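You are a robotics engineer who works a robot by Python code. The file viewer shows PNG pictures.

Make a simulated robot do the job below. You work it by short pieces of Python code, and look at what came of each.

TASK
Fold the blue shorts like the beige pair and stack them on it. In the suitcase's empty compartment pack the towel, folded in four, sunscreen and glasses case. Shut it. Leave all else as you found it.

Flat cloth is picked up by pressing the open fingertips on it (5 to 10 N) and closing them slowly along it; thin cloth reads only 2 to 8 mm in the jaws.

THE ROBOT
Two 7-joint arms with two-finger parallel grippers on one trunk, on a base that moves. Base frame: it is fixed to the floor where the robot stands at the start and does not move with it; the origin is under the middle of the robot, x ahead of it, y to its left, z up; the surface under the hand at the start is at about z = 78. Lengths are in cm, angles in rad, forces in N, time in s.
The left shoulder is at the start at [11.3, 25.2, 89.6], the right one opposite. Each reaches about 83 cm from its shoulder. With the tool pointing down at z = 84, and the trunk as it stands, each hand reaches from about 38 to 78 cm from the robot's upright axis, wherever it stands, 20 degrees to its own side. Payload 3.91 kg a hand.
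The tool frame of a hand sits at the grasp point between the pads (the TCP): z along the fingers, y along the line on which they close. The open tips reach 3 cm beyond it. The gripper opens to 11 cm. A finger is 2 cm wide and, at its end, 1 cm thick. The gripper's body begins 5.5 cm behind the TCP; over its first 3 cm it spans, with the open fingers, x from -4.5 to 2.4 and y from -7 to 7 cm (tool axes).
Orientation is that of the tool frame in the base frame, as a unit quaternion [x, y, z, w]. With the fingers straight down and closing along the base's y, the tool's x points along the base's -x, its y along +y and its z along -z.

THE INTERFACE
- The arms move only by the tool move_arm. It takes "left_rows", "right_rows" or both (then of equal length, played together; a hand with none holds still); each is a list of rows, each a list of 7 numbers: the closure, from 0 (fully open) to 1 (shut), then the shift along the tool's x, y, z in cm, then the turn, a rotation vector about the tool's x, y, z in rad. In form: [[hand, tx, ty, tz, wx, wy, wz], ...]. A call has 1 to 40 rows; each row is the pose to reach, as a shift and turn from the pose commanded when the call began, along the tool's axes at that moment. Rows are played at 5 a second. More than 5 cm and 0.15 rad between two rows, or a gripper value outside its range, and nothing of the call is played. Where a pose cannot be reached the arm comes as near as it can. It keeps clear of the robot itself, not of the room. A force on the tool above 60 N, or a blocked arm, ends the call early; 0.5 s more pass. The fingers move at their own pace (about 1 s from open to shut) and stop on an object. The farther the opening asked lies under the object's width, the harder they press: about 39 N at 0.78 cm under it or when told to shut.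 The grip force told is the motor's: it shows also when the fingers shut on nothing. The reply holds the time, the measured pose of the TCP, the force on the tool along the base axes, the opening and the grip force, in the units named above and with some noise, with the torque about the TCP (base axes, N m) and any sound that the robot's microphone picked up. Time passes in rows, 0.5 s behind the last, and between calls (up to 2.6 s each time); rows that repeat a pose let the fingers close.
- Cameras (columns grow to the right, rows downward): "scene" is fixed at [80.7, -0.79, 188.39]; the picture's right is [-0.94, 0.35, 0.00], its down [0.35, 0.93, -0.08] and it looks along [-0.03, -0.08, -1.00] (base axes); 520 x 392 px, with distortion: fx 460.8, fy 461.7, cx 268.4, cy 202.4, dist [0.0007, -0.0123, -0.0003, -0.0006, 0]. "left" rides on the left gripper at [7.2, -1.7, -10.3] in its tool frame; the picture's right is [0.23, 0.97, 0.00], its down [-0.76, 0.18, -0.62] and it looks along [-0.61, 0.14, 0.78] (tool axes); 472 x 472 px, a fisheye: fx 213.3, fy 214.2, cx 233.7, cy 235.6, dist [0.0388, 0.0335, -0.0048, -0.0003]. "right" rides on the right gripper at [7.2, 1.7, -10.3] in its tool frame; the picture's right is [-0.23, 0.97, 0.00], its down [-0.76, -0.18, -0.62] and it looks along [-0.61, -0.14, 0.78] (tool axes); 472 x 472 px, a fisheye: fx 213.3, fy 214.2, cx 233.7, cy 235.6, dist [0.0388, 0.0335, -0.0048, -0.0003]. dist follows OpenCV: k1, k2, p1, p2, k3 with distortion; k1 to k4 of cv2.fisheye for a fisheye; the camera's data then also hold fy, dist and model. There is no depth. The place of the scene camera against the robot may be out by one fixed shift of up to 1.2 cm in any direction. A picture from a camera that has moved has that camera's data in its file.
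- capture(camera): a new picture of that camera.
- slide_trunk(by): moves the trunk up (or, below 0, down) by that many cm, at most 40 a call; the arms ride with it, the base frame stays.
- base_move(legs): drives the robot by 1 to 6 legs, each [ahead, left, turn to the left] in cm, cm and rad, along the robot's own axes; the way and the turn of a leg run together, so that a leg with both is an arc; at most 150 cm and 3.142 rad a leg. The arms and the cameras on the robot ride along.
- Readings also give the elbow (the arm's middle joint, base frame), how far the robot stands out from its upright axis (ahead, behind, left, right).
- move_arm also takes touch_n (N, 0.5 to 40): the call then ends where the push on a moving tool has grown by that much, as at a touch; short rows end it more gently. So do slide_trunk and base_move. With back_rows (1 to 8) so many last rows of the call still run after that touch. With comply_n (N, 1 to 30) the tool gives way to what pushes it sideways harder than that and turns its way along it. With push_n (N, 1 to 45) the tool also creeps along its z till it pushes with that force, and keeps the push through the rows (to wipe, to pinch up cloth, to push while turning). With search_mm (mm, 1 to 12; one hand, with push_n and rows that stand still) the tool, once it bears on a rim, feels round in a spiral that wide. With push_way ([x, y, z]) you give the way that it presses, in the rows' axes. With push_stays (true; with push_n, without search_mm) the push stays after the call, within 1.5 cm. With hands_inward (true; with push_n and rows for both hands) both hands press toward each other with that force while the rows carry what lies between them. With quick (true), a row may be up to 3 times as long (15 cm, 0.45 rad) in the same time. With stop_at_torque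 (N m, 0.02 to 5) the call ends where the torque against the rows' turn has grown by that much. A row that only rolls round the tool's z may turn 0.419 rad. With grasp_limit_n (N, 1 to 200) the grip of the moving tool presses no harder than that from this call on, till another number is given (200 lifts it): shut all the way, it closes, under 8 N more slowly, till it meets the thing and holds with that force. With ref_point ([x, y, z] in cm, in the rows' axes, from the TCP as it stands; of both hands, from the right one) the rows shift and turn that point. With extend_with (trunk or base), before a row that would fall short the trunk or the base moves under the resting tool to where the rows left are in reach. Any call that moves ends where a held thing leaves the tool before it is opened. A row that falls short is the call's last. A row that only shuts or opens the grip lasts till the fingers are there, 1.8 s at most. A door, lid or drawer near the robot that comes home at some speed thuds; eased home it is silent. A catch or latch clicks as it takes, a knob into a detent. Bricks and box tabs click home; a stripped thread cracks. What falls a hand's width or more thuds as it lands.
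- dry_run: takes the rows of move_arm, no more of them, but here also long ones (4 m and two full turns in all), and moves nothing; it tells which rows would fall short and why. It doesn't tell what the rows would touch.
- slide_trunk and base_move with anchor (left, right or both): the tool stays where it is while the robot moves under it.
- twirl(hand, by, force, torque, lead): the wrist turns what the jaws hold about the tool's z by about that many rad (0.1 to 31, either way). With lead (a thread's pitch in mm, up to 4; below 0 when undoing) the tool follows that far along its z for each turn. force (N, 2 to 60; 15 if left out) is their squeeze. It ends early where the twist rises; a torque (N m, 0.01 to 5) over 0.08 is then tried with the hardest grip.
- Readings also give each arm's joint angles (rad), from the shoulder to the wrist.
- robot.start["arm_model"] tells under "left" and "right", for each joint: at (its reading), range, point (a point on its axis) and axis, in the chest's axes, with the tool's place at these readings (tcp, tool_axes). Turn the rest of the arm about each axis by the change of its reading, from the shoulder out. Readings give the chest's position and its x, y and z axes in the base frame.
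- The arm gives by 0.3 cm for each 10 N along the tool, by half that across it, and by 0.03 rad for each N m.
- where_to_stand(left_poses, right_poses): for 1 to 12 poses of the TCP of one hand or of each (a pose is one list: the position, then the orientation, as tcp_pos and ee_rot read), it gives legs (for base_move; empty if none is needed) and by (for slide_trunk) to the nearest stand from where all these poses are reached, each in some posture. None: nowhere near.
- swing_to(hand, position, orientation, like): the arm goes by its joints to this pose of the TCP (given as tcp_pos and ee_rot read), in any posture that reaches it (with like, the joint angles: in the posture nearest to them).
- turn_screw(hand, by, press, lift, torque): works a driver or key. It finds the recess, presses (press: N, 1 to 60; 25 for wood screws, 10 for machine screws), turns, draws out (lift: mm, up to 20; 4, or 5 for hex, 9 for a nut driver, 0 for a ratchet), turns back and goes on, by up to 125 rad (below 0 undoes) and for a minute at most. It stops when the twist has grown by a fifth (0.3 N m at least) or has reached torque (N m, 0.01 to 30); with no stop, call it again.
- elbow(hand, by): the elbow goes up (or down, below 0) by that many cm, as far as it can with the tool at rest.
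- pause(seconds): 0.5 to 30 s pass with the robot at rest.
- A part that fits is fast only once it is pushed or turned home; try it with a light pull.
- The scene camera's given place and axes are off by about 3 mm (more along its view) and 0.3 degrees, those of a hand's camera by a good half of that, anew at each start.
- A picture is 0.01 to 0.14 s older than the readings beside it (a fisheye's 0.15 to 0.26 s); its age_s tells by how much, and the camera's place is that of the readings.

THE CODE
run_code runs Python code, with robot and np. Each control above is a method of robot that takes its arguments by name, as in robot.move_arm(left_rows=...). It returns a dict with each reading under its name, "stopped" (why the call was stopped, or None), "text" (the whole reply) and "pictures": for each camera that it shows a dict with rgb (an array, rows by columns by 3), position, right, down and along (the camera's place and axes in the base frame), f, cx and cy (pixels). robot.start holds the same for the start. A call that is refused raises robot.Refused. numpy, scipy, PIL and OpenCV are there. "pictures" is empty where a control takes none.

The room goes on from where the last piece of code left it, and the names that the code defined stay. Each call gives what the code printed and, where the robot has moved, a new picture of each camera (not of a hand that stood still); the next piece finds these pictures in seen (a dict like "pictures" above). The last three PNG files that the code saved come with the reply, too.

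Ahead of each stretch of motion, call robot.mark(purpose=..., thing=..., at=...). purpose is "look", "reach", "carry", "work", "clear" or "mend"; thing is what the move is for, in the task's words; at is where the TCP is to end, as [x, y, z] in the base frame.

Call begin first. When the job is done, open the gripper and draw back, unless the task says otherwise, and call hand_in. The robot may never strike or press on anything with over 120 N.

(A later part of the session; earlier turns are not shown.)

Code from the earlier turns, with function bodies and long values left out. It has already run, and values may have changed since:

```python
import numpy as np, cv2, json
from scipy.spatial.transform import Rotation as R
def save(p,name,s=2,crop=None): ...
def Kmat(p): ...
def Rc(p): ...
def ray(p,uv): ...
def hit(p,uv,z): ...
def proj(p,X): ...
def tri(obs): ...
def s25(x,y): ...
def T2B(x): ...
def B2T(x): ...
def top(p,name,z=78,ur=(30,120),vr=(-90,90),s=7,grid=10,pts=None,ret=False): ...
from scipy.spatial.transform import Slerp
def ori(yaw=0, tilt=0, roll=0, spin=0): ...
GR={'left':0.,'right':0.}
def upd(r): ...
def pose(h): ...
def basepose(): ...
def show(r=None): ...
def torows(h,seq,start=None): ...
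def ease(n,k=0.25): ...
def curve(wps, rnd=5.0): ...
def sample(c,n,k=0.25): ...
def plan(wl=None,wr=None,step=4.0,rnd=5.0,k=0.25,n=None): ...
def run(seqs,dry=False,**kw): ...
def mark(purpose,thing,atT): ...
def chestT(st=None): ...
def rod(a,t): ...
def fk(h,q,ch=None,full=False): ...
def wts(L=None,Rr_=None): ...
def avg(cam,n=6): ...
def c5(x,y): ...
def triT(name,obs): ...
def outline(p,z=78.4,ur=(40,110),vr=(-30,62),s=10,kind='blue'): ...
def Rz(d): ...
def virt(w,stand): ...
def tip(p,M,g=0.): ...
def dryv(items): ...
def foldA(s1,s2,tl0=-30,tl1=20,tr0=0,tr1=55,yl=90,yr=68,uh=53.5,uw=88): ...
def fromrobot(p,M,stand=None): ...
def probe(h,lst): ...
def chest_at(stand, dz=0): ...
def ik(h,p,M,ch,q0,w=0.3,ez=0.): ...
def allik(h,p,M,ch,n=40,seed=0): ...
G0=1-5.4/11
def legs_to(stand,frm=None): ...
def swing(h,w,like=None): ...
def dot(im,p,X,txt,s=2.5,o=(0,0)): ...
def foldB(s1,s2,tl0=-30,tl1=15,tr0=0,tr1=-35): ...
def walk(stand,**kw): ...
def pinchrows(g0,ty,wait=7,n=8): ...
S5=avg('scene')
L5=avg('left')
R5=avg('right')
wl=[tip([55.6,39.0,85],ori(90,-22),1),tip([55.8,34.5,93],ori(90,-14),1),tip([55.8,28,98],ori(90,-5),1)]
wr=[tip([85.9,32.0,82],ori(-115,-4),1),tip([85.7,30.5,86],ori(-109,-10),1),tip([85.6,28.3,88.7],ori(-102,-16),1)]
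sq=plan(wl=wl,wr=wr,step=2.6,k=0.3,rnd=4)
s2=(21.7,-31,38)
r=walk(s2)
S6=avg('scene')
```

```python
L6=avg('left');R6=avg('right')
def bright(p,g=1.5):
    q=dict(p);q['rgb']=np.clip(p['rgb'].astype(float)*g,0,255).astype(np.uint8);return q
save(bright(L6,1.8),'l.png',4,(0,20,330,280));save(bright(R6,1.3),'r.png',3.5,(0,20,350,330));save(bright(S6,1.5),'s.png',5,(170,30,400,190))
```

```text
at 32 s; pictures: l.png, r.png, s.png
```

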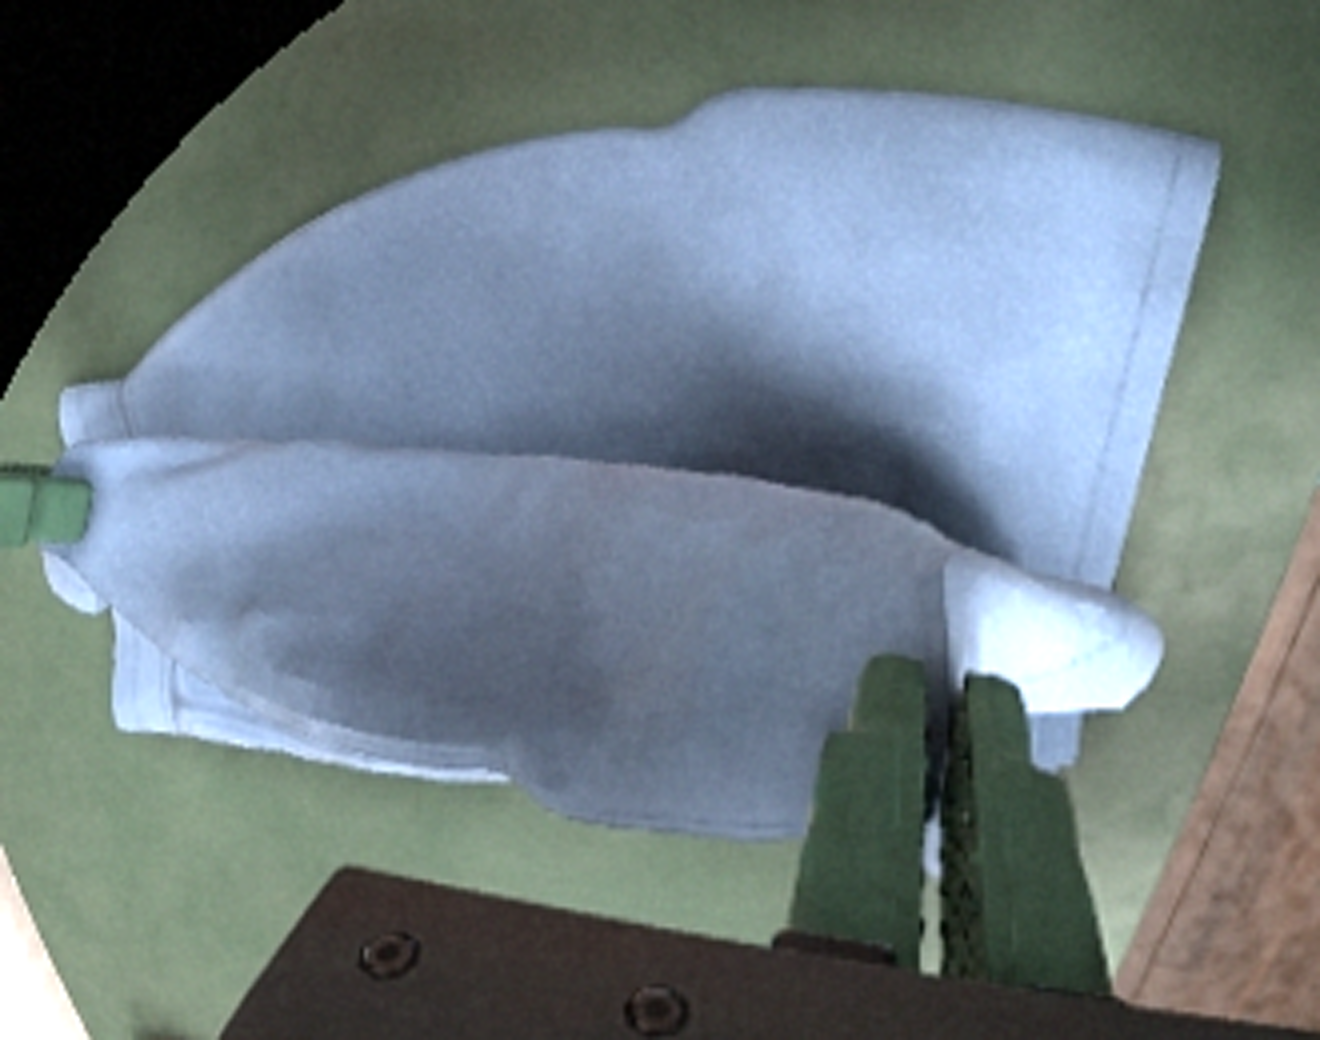

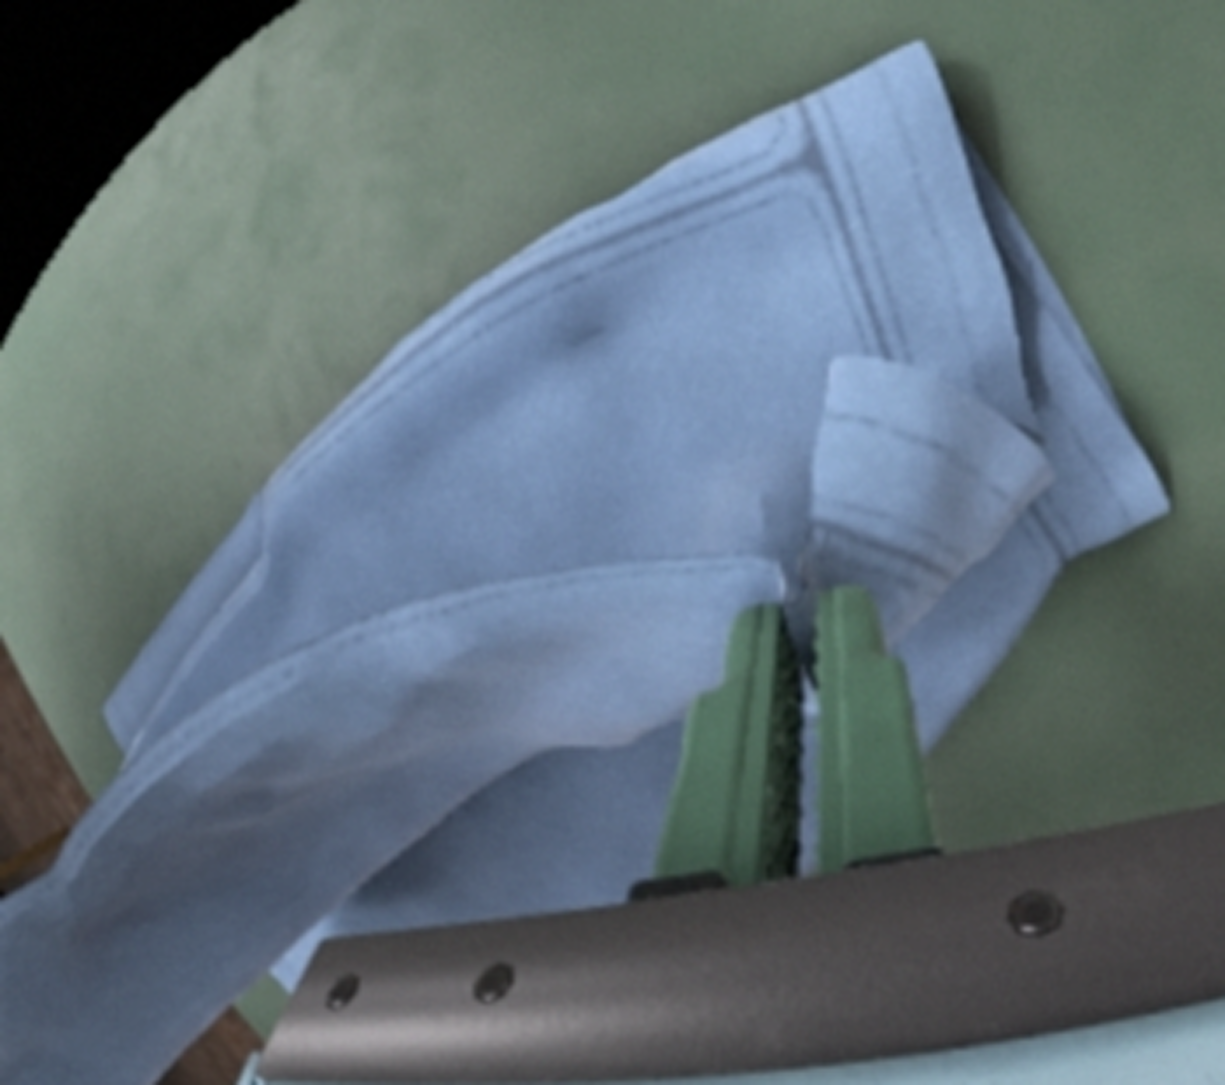

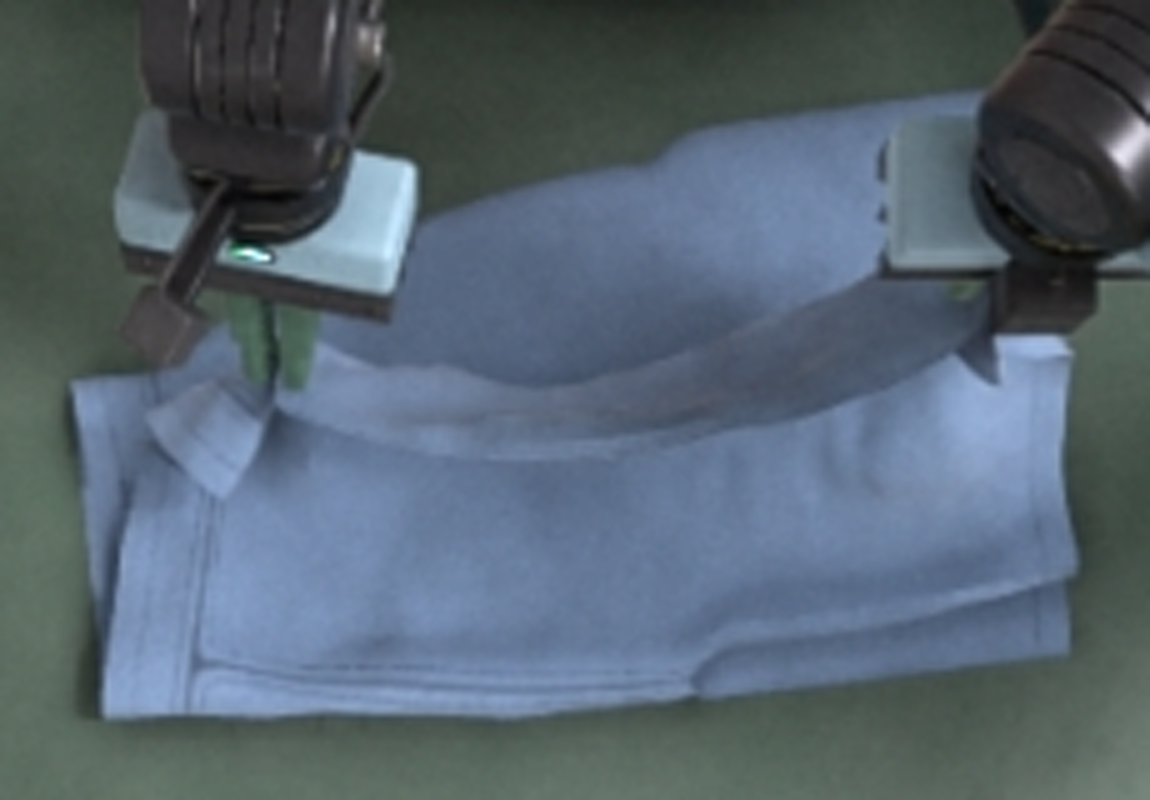

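```python
def relay(tl=22,yl=84,tr=-48):
    wl=[tip([55.8,4,105.5],ori(90,15),1),tip([55.8,10.5,109.5],ori(90,25),1),tip([55.8,8.5,105.3],ori(90,25),1),tip([55.8,-4,93.2],ori(88,25),1),tip([55.6,-15.6,81.8],ori(yl,tl),1)]
    wr=[tip([85.6,4.5,96.3],ori(-100,-32),1),tip([85.6,11.5,100.8],ori(-100,-44),1),tip([85.6,9.5,96],ori(-100,-46),1),tip([85.8,1.5,88],ori(-92,-47),1),tip([86,-5.4,81.3],ori(-82,tr),1)]
    return wl,wr
def sync(wl,wr,ns):
    # both hands pass their waypoints together; ns rows per stretch; smooth spline in row index
    from scipy.interpolate import PchipInterpolator as PI
    out={};t=np.r_[0,np.cumsum(ns)];N=int(t[-1]);tt=np.arange(1,N+1.)
    for h,w in(('left',wl),('right',wr)):
        if w is None: continue
        p,M=pose(h);w=[(p,M,GR[h])]+list(w)
        P_=PI(t,np.array([a[0] for a in w]))(tt);Ms=Slerp(t,R.from_matrix([a[1] for a in w]))(tt).as_matrix();G=np.interp(tt,t,[a[2] for a in w])
        out[h]=list(zip(P_,Ms,G))
    return out
for k in(dict(),dict(tl=30,yl=80),dict(tl=18,yl=88)):
    wl,wr=relay(**k);sq=sync(wl,wr,[5,4,3,8,9]);print(k);r=run(sq,dry=True)
```

```text
{}
every row is in reach
{'tl': 30, 'yl': 80}
left hand would fall short: row 27, 29 (row 27: the arm would meet the robot's body; short by 1.6 cm and 0.017 rad; the last pose is in reach with the trunk moved by 5.0 cm; with extend_with the robot looks for a place from which the rows are in reach)
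{'tl': 18, 'yl': 88}
every row is in reach
at 32 s; pictures: scene
```

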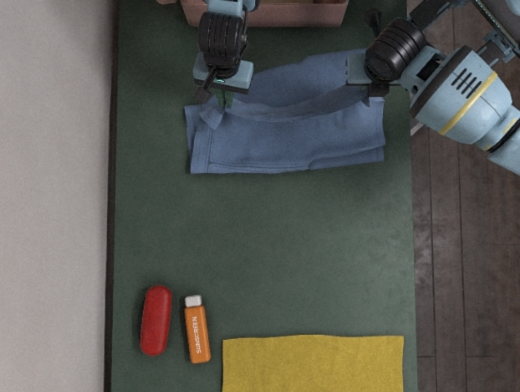

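```python
wl,wr=relay();sq=sync(wl[:4],wr[:4],[5,4,3,8])
mark('mend','fold of the blue shorts back onto the middle seam',wl[3][0])
r=run(sq);show(r)
S7=avg('scene');top(bright(S7,1.3),'s.png',z=78.8,ur=(40,105),vr=(-32,30),s=15,grid=5)
```

```text
stopped: None clock 36.9
left T [55.78 -5.22 95.94] z [ 0.01  0.42 -0.91] y [-1.    0.03  0.  ] F [-0.56 -0.21  0.2 ] w 0.52 g 6.8 q [ 2.72  0.01 -1.83  1.8  -1.3   1.59 -0.61] elb [ 36.45   9.3  121.91]
right T [85.67 -0.74 89.99] z [ 0.02  0.73 -0.68] y [ 1.   -0.03 -0.  ] F [ 0.   0.  -0.5] w 0.59 g 4.7 q [ 2.05  0.71 -1.47  1.44 -1.49  0.79 -0.21] elb [ 76.81 -44.28 102.41]
base [ 21.27 -31.16  38.06] chest [ 26.63 -27.09 105.79] trunk [-30.8, 20.6] out [72.0, 31.0, 31.0, 51.0]
  > left joints allow a turn about the tool's z of: [2.443, -3.665]
  > right joints allow a turn about the tool's z of: [4.014, -2.793]
at 38 s; pictures: scene, right, left, s.png
```

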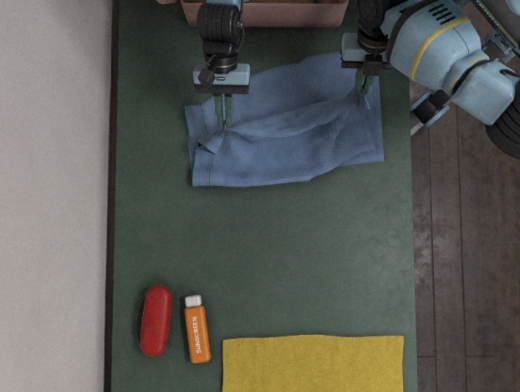

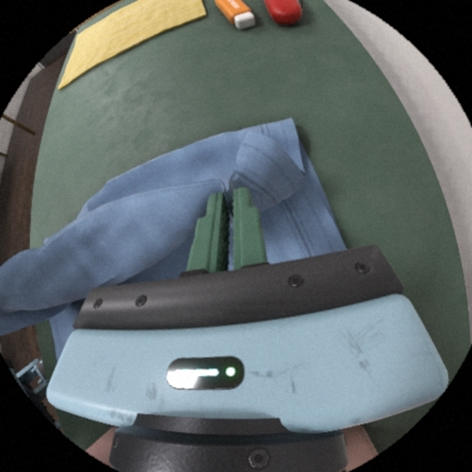

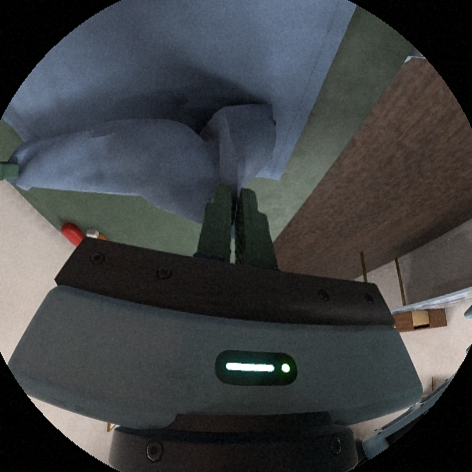

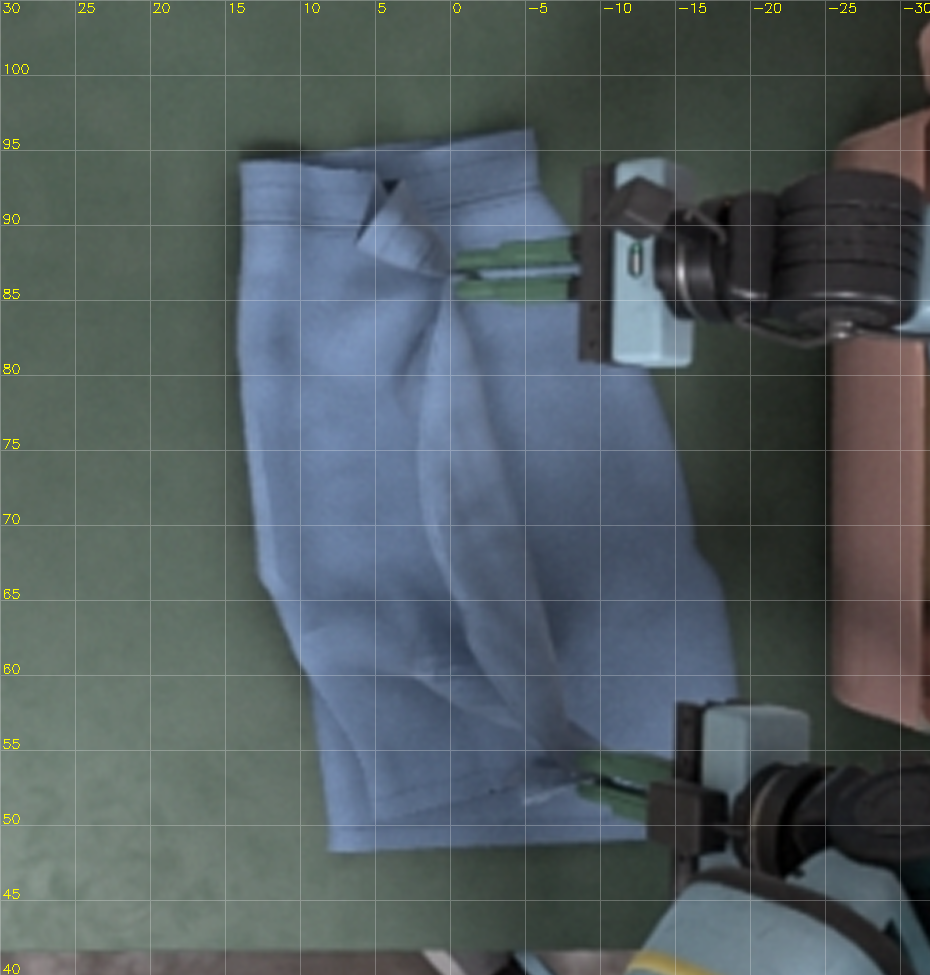

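```python
wl=[tip([55.5,-10.5,86.8],ori(86,24),1),tip([55.2,-16,81.6],ori(84,22),1)]
wr=[tip([86,-2.8,84.3],ori(-88,-48),1),tip([86.2,-6.6,81.2],ori(-84,-48),1)]
sq=sync(wl,wr,[5,6]);r=run(sq,dry=True)
if 'every row' in r['text']:
    mark('work','fold the blue shorts leg on leg',wl[-1][0]);r=run(sq);show(r)
    S8=avg('scene');top(bright(S8,1.3),'s.png',z=78.8,ur=(40,105),vr=(-32,30),s=15,grid=5)
```

```text
every row is in reach
stopped: None clock 41.3
left T [ 55.06 -17.15  84.35] z [ 0.05  0.38 -0.92] y [-0.99  0.11 -0.  ] F [-0.02  0.63  0.5 ] w 0.54 g 6.9 q [ 2.18 -0.24 -1.67  1.75 -1.7   1.82 -0.36] elb [ 43.91   4.65 105.3 ]
right T [86.47 -8.83 83.32] z [-0.07  0.74 -0.67] y [1.  0.1 0. ] F [-0.93  0.51  0.1 ] w 0.59 g 4.4 q [ 1.86  0.9  -1.4   1.51 -1.31  0.76 -0.6 ] elb [ 75.98 -51.23  98.51]
base [ 21.27 -31.16  38.06] chest [ 26.65 -27.1  105.66] trunk [-30.8, 20.6] out [68.0, 31.0, 32.0, 56.0]
  > left joints allow a turn about the tool's z of: [0.0, -3.316]
  > right joints allow a turn about the tool's z of: [4.538, -2.443]
at 42 s; pictures: scene, right, left, s.png
```

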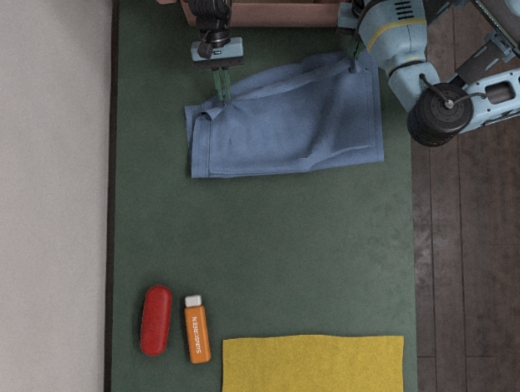

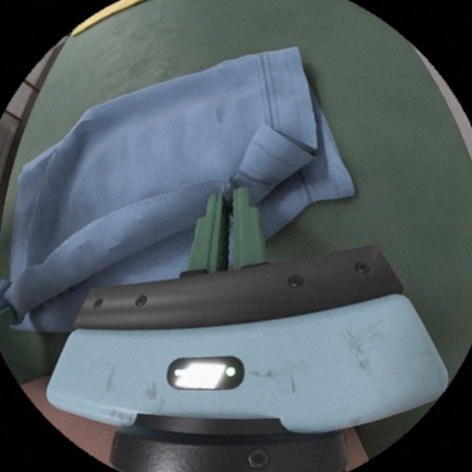

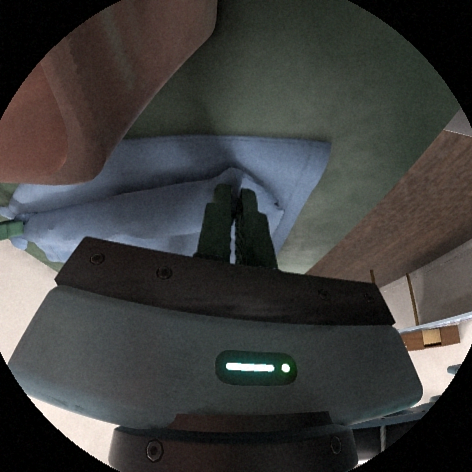

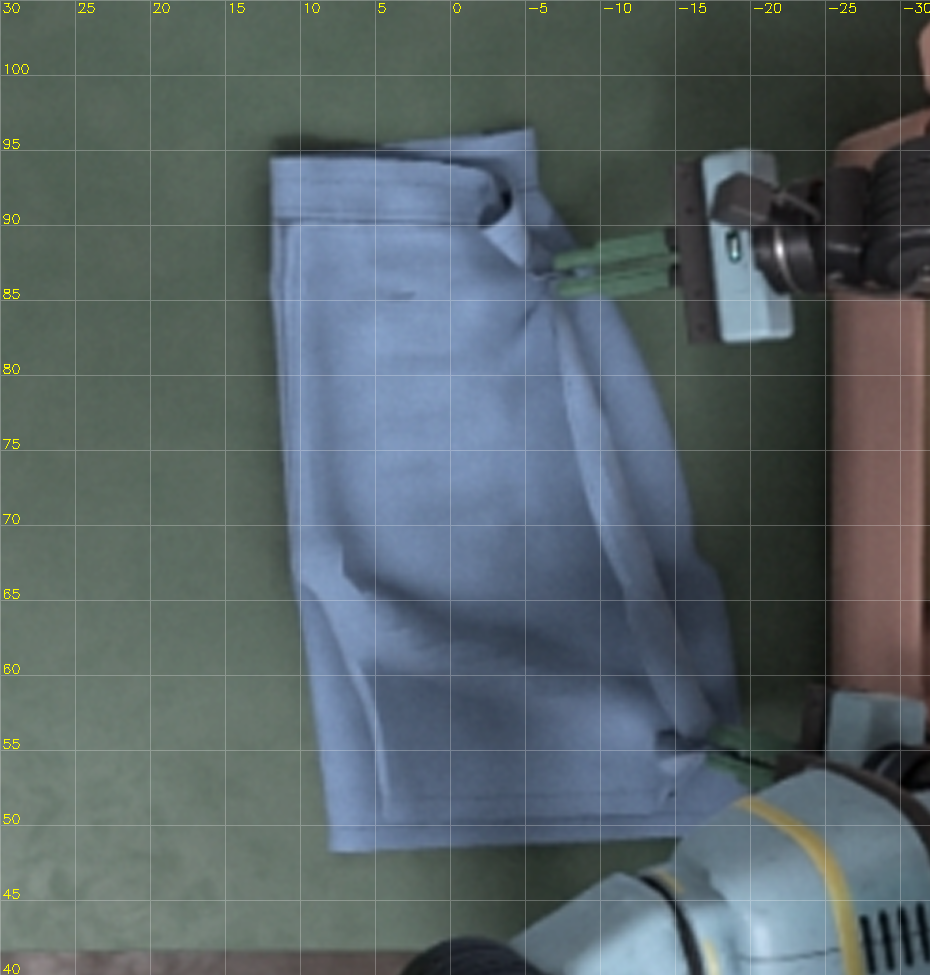

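```python
wl=[tip([54.9,-16.3,81.7],ori(84,22),0.7),tip([54.6,-17,83],ori(84,20),G0),tip([55,-16,95],ori(84,8),G0)]
wr=[tip([86.4,-6.9,81.4],ori(-84,-48),0.7),tip([86.6,-8,83],ori(-84,-46),G0),tip([84,-12,95],ori(-88,-25),G0)]
sq=sync(wl,wr,[3,3,6]);r=run(sq,dry=True)
if 'every row' in r['text']:
    mark('clear','blue shorts',wl[-1][0]);r=run(sq);show(r)
    S9=avg('scene');top(bright(S9,1.3),'s.png',z=78.8,ur=(40,105),vr=(-32,30),s=15,grid=5)
```

```text
every row is in reach
stopped: None clock 45.3
left T [ 55.07 -16.35  97.97] z [ 0.01  0.13 -0.99] y [-0.99  0.1   0.01] F [-0.4   0.49  0.2 ] w 5.45 g 0.0 q [ 2.45 -0.09 -1.45  1.74 -1.32  1.73 -0.5 ] elb [ 40.61   8.42 114.68]
right T [ 84.  -13.2  97.7] z [-0.01  0.43 -0.9 ] y [1.   0.04 0.  ] F [-0.02 -0.22 -0.3 ] w 5.38 g 0.1 q [ 2.3   0.89 -1.48  1.61 -1.38  1.34 -0.2 ] elb [ 76.45 -50.4  108.29]
base [ 21.27 -31.17  38.06] chest [ 26.64 -27.12 105.69] trunk [-30.8, 20.6] out [65.0, 31.0, 31.0, 56.0]
  > left joints allow a turn about the tool's z of: [2.443, -3.665]
  > right joints allow a turn about the tool's z of: [3.142, -2.793]
at 45 s; pictures: scene, right, left, s.png
```

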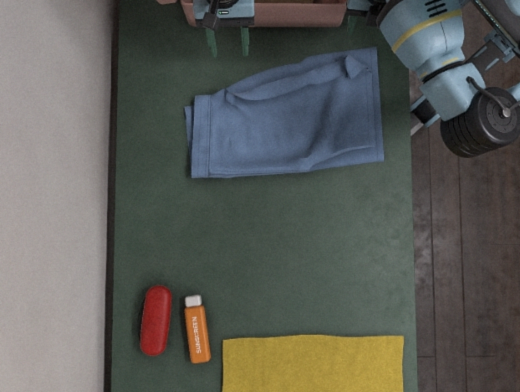

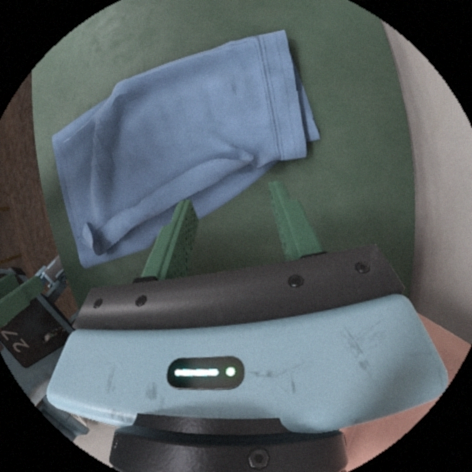

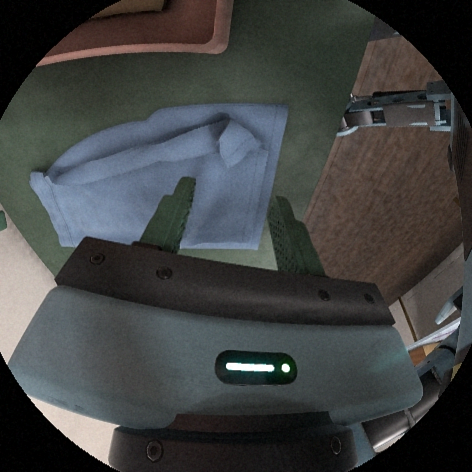

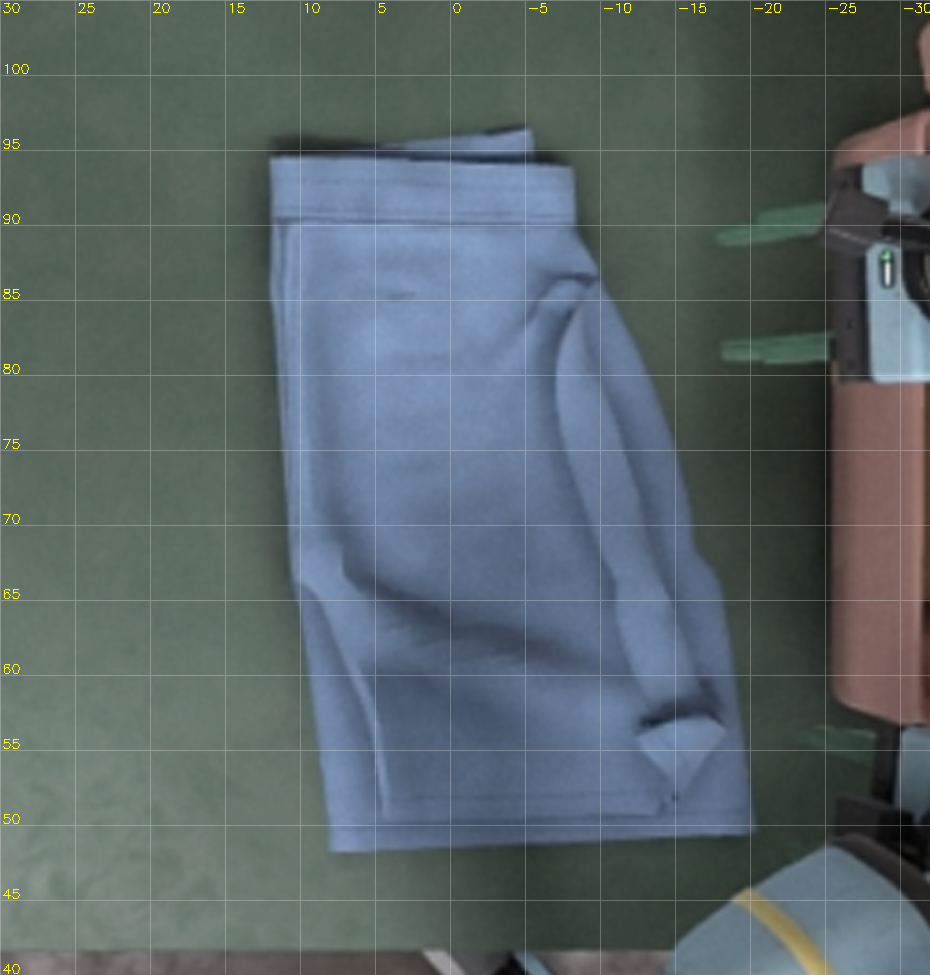

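```python
L9=avg('left');R9=avg('right')
save(L9,'l.png',5,(20,85,300,260));save(R9,'r.png',4.5,(40,20,330,280))
top(L9,'l2.png',z=79.5,ur=(44,100),vr=(-26,16),s=20,grid=5)
```

```text
at 45 s; pictures: l.png, r.png, l2.png
```

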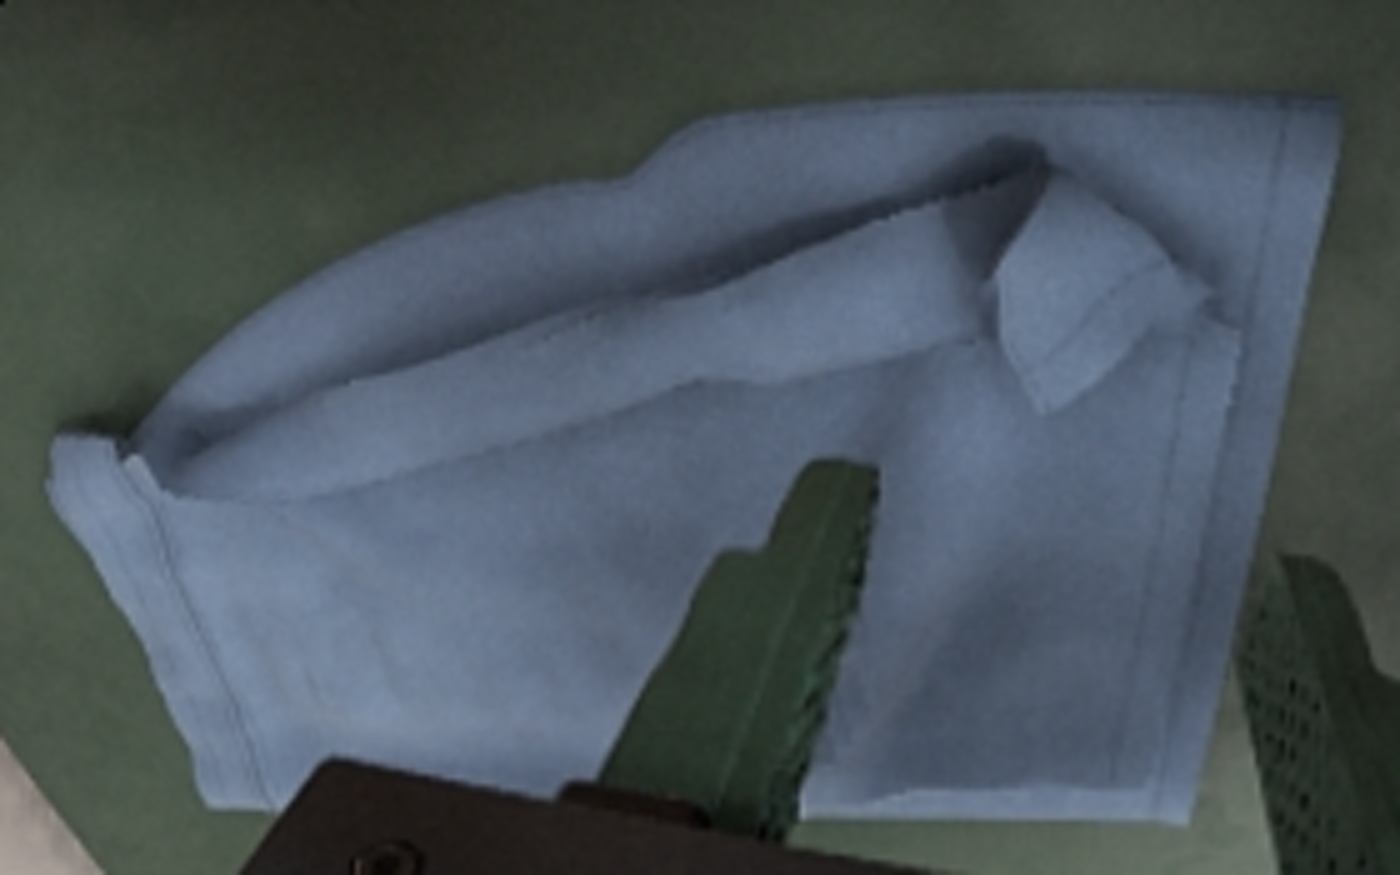

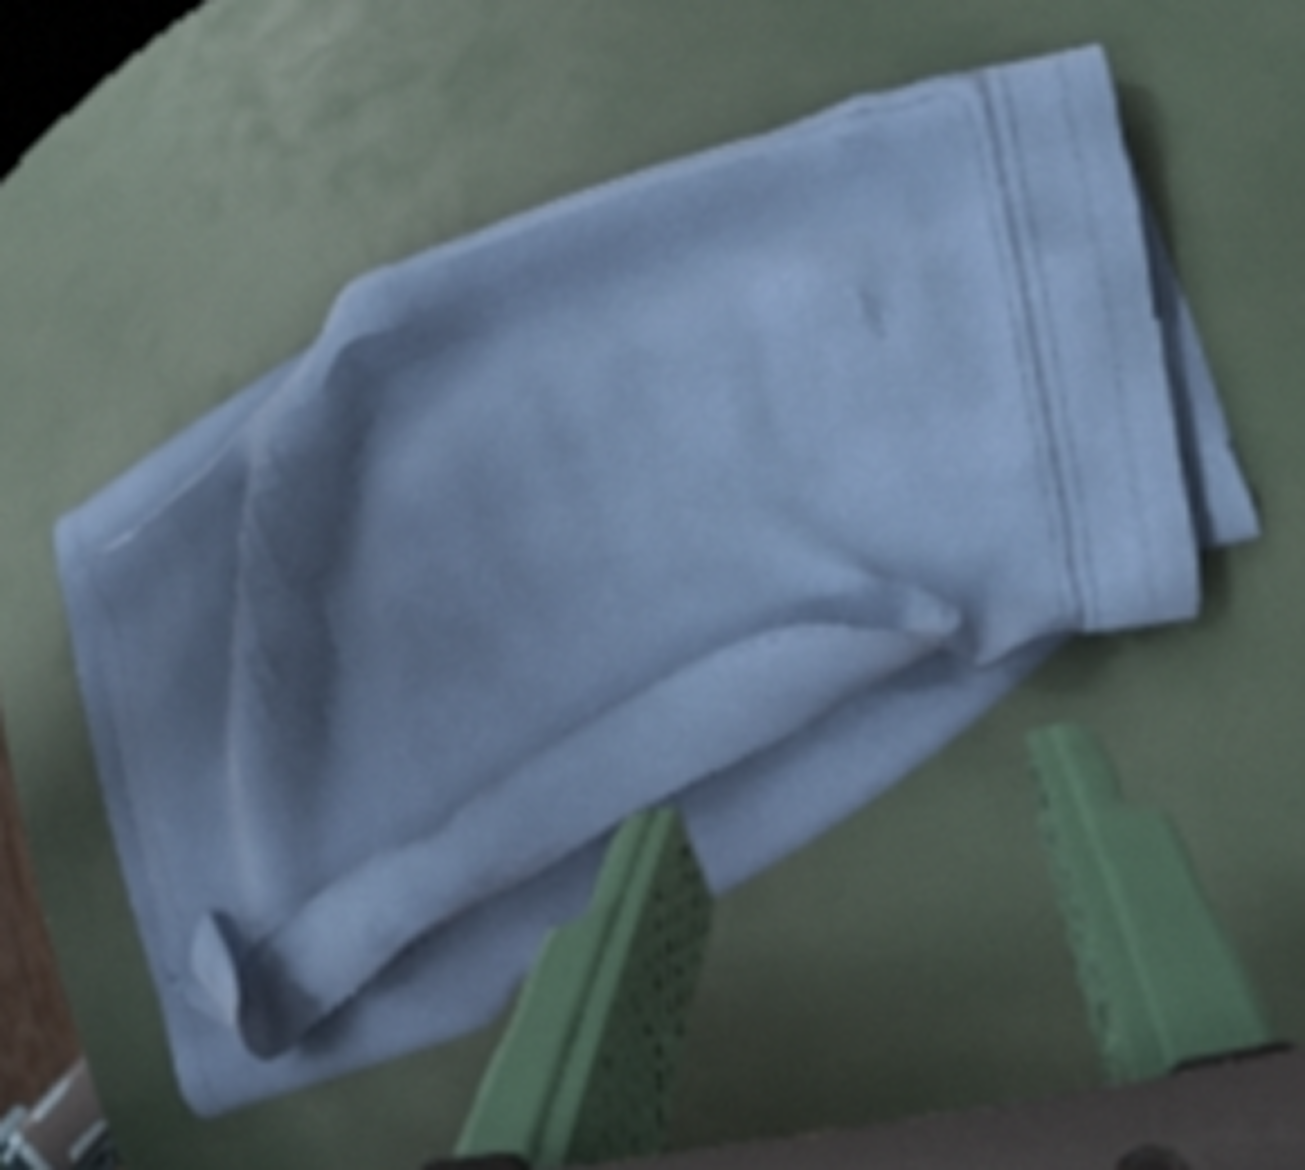

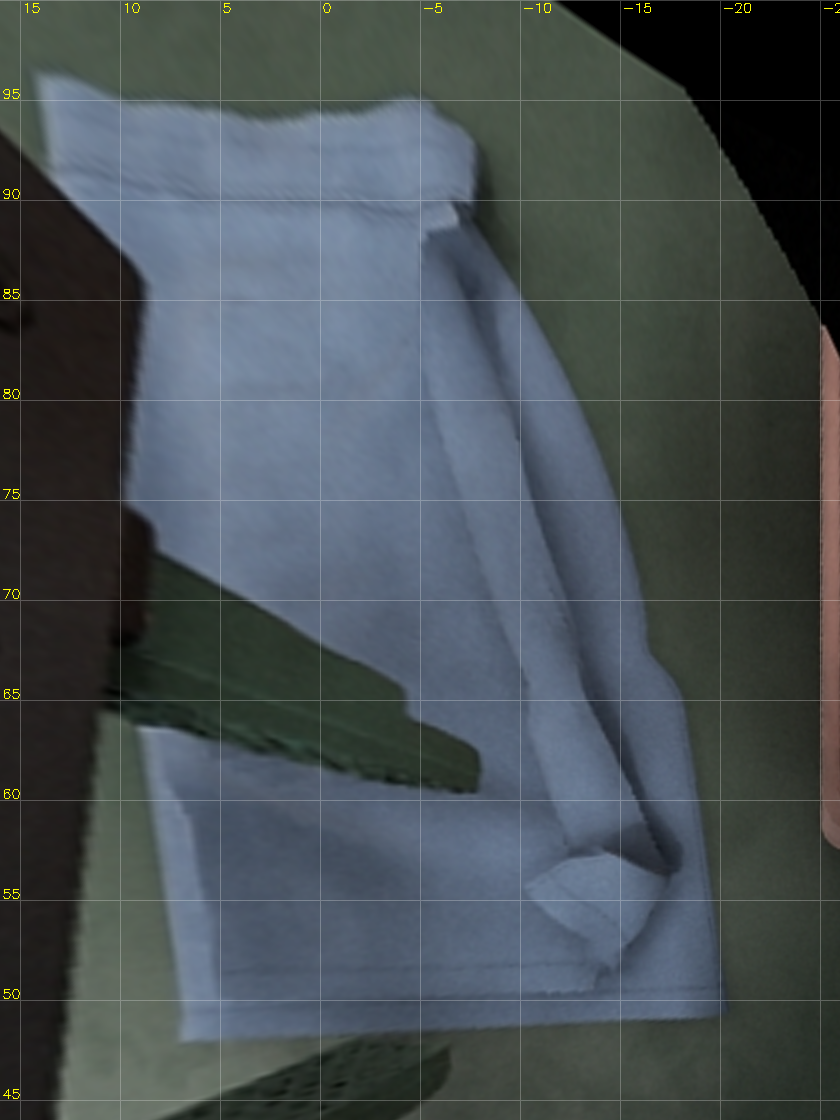

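```python
def cc(x,y,s,o): return ((x+.5)/s-.5+o[0],(y+.5)/s-.5+o[1])
cl=lambda x,y:cc(x,y,5,(20,85));cr=lambda x,y:cc(x,y,4.5,(40,20))
def stp(p,u,v,z): return proj(p,T2B([u,v,z]))[0]
triT('corner tip',[(L9,cl(1045,412)),(R9,cr(212,912)),(S9,stp(S9,55.9,-12.4,78.8))])
triT('pleat out',[(L9,cl(1048,165)),(R9,cr(262,1052)),(S9,stp(S9,56.3,-18.2,78.8))])
triT('side edge bend',[(L9,cl(995,278)),(R9,cr(238,990)),(S9,stp(S9,57.2,-15.5,78.8))])
triT('hem kink',[(L9,cl(1215,295)),(S9,stp(S9,51.9,-15,78.8))])
triT('step on flap',[(L9,cl(715,378)),(R9,cr(437,835)),(S9,stp(S9,66.5,-11.1,78.8))])
triT('bottom hem corner',[(L9,cl(1342,100)),(R9,cr(195,1117)),(S9,stp(S9,49.5,-20.3,78.8))])
triT('bottom inner hem corner',[(L9,cl(1188,824)),(R9,cr(54,528)),(S9,stp(S9,48.2,7.9,78.8))])
triT('top waist outer',[(R9,cr(1198,617)),(S9,stp(S9,93.9,-8.2,78.8))])
triT('top waist fold',[(R9,cr(1101,44)),(S9,stp(S9,94.5,12,78.8))])
save(S9,'s.png',12,(320,40,390,100));save(L9,'l.png',12,(195,100,295,180));save(R9,'r.png',12,(65,205,135,275))
```

```text
corner tip [ 56.03 -11.46  80.86] [0.58, 0.3, 0.32]
pleat out [ 56.38 -17.62  80.12] [0.1, 0.11, 0.16]
side edge bend [ 57.35 -14.73  81.19] [0.16, 0.23, 0.29]
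hem kink [ 51.77 -14.67  79.61] [0.3, 0.3]
step on flap [ 66.11 -10.67  78.89] [0.81, 0.29, 0.56]
bottom hem corner [ 49.32 -20.32  78.66] [0.2, 0.06, 0.15]
bottom inner hem corner [47.89  7.69 78.29] [0.46, 0.44, 0.21]
top waist outer [93.89 -8.29 78.31] [0.11, 0.11]
top waist fold [94.4  12.1  79.48] [0.02, 0.02]
at 45 s; pictures: s.png, l.png, r.png
```

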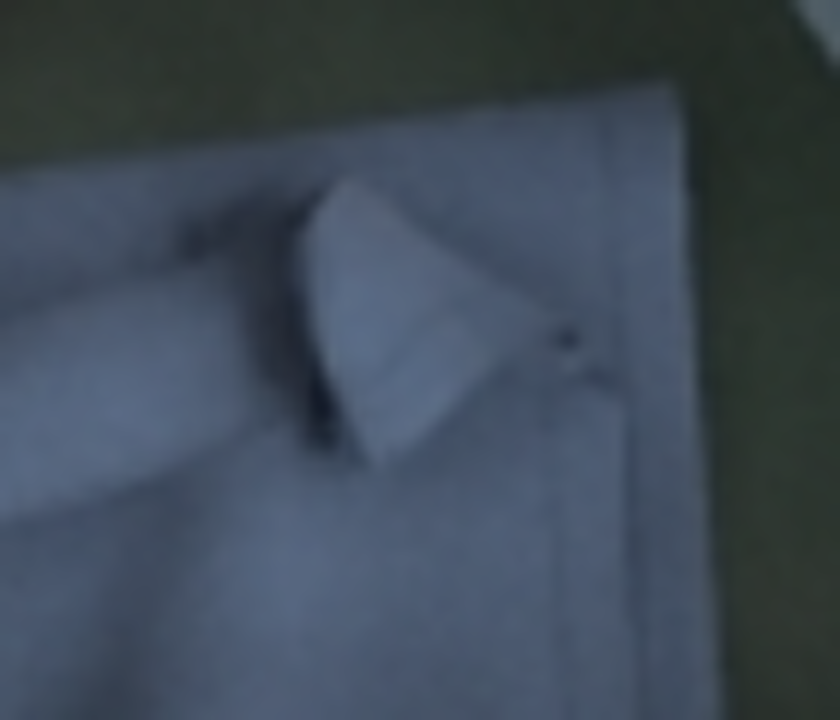

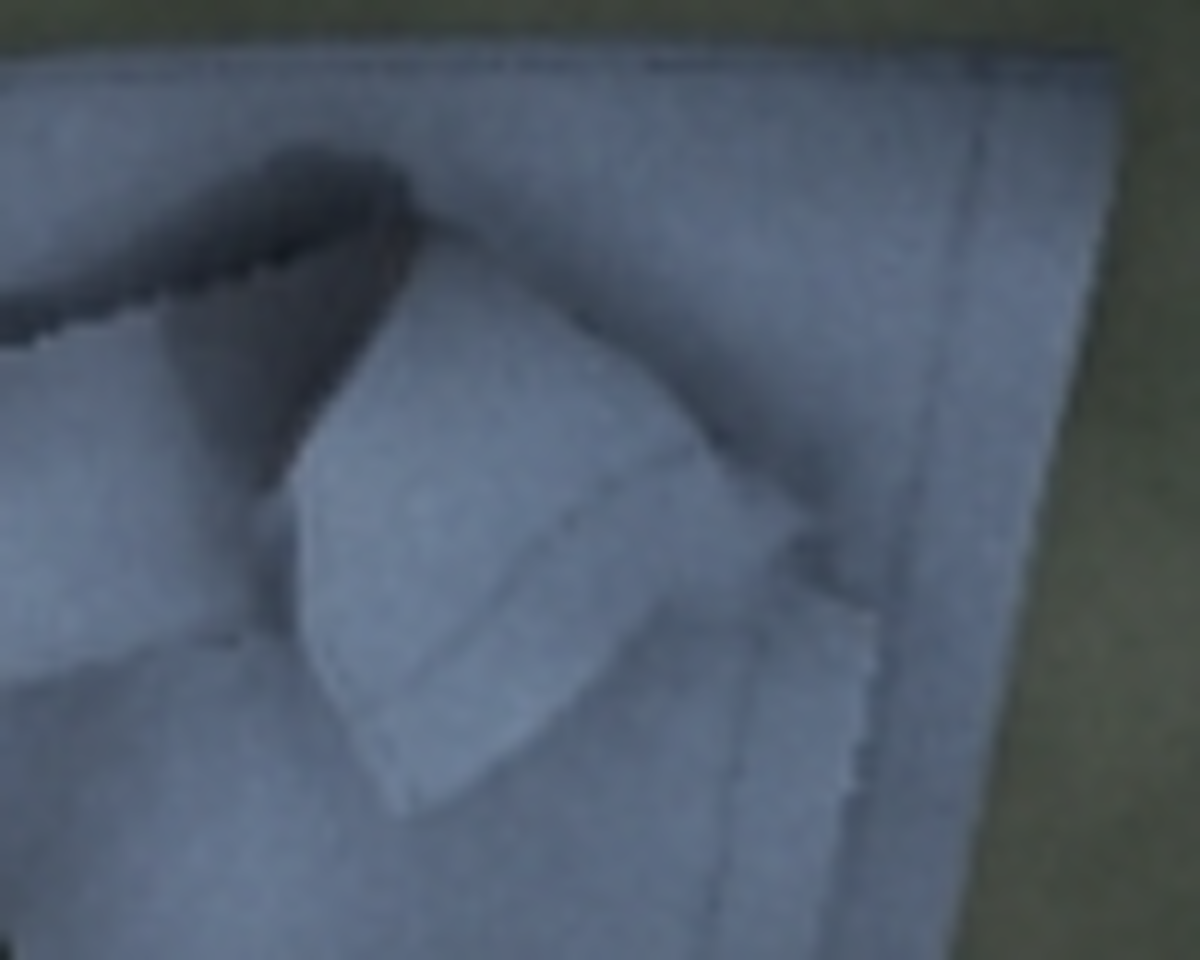

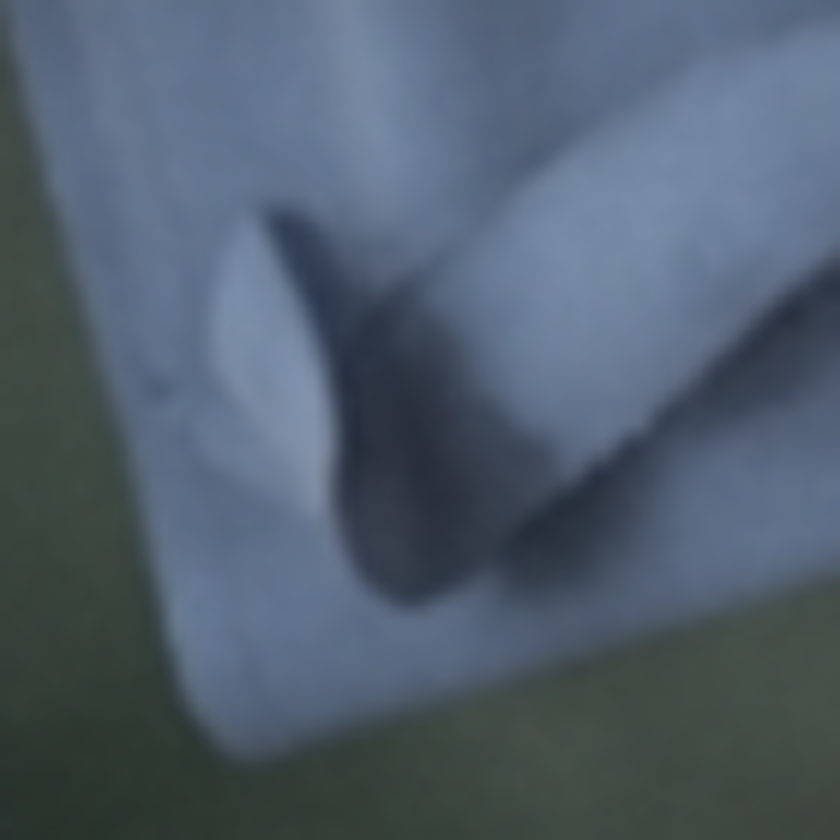

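```python
g2=1-2.5/11
wl=[tip([59.5,-8.3,85],ori(88,-10),g2),tip([59.5,-8.3,79.7],ori(90,-15),g2),tip([52,-21,79.7],ori(90,-15),g2),tip([51,-21.5,83],ori(90,-12),g2),tip([53,-17,93],ori(90,-5),g2)]
wr=[tip([76,-4.5,85],ori(-84,5),G0),tip([75.5,-4.2,79.6],ori(-80,12),G0),tip([78,-18,79.6],ori(-80,12),G0),tip([78.3,-19,83],ori(-82,10),G0),tip([79,-16,93],ori(-86,0),G0)]
sq=sync(wl,wr,[6,4,10,2,5]);r=run(sq,dry=True)
if 'every row' in r['text']:
    mark('mend','turned-back edge of the blue shorts',wl[2][0]);r=run(sq);show(r)
    S10=avg('scene');top(bright(S10,1.3),'s.png',z=78.8,ur=(40,105),vr=(-32,30),s=15,grid=5)
```

```text
every row is in reach
stopped: None clock 51.2
left T [ 52.9  -16.72  95.99] z [ 0.   -0.09 -1.  ] y [-1.  0. -0.] F [-0.62  0.52 -0.2 ] w 2.45 g 0.1 q [ 2.3   0.03 -1.39  1.88 -1.34  1.62 -0.36] elb [ 39.46  12.34 110.28]
right T [ 78.96 -16.02  95.95] z [ 0.   -0.01 -1.  ] y [ 1.    0.07 -0.  ] F [-0.38 -0.14 -0.4 ] w 5.38 g 0.2 q [ 2.42  0.76 -1.64  1.67 -1.37  1.67 -0.07] elb [ 76.24 -46.44 111.51]
base [ 21.27 -31.16  38.06] chest [ 26.64 -27.16 105.83] trunk [-30.8, 20.6] out [62.0, 31.0, 31.0, 52.0]
  > left joints allow a turn about the tool's z of: [2.618, -3.665]
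  > right joints allow a turn about the tool's z of: [3.142, -2.967]
at 51 s; pictures: scene, right, left, s.png
```

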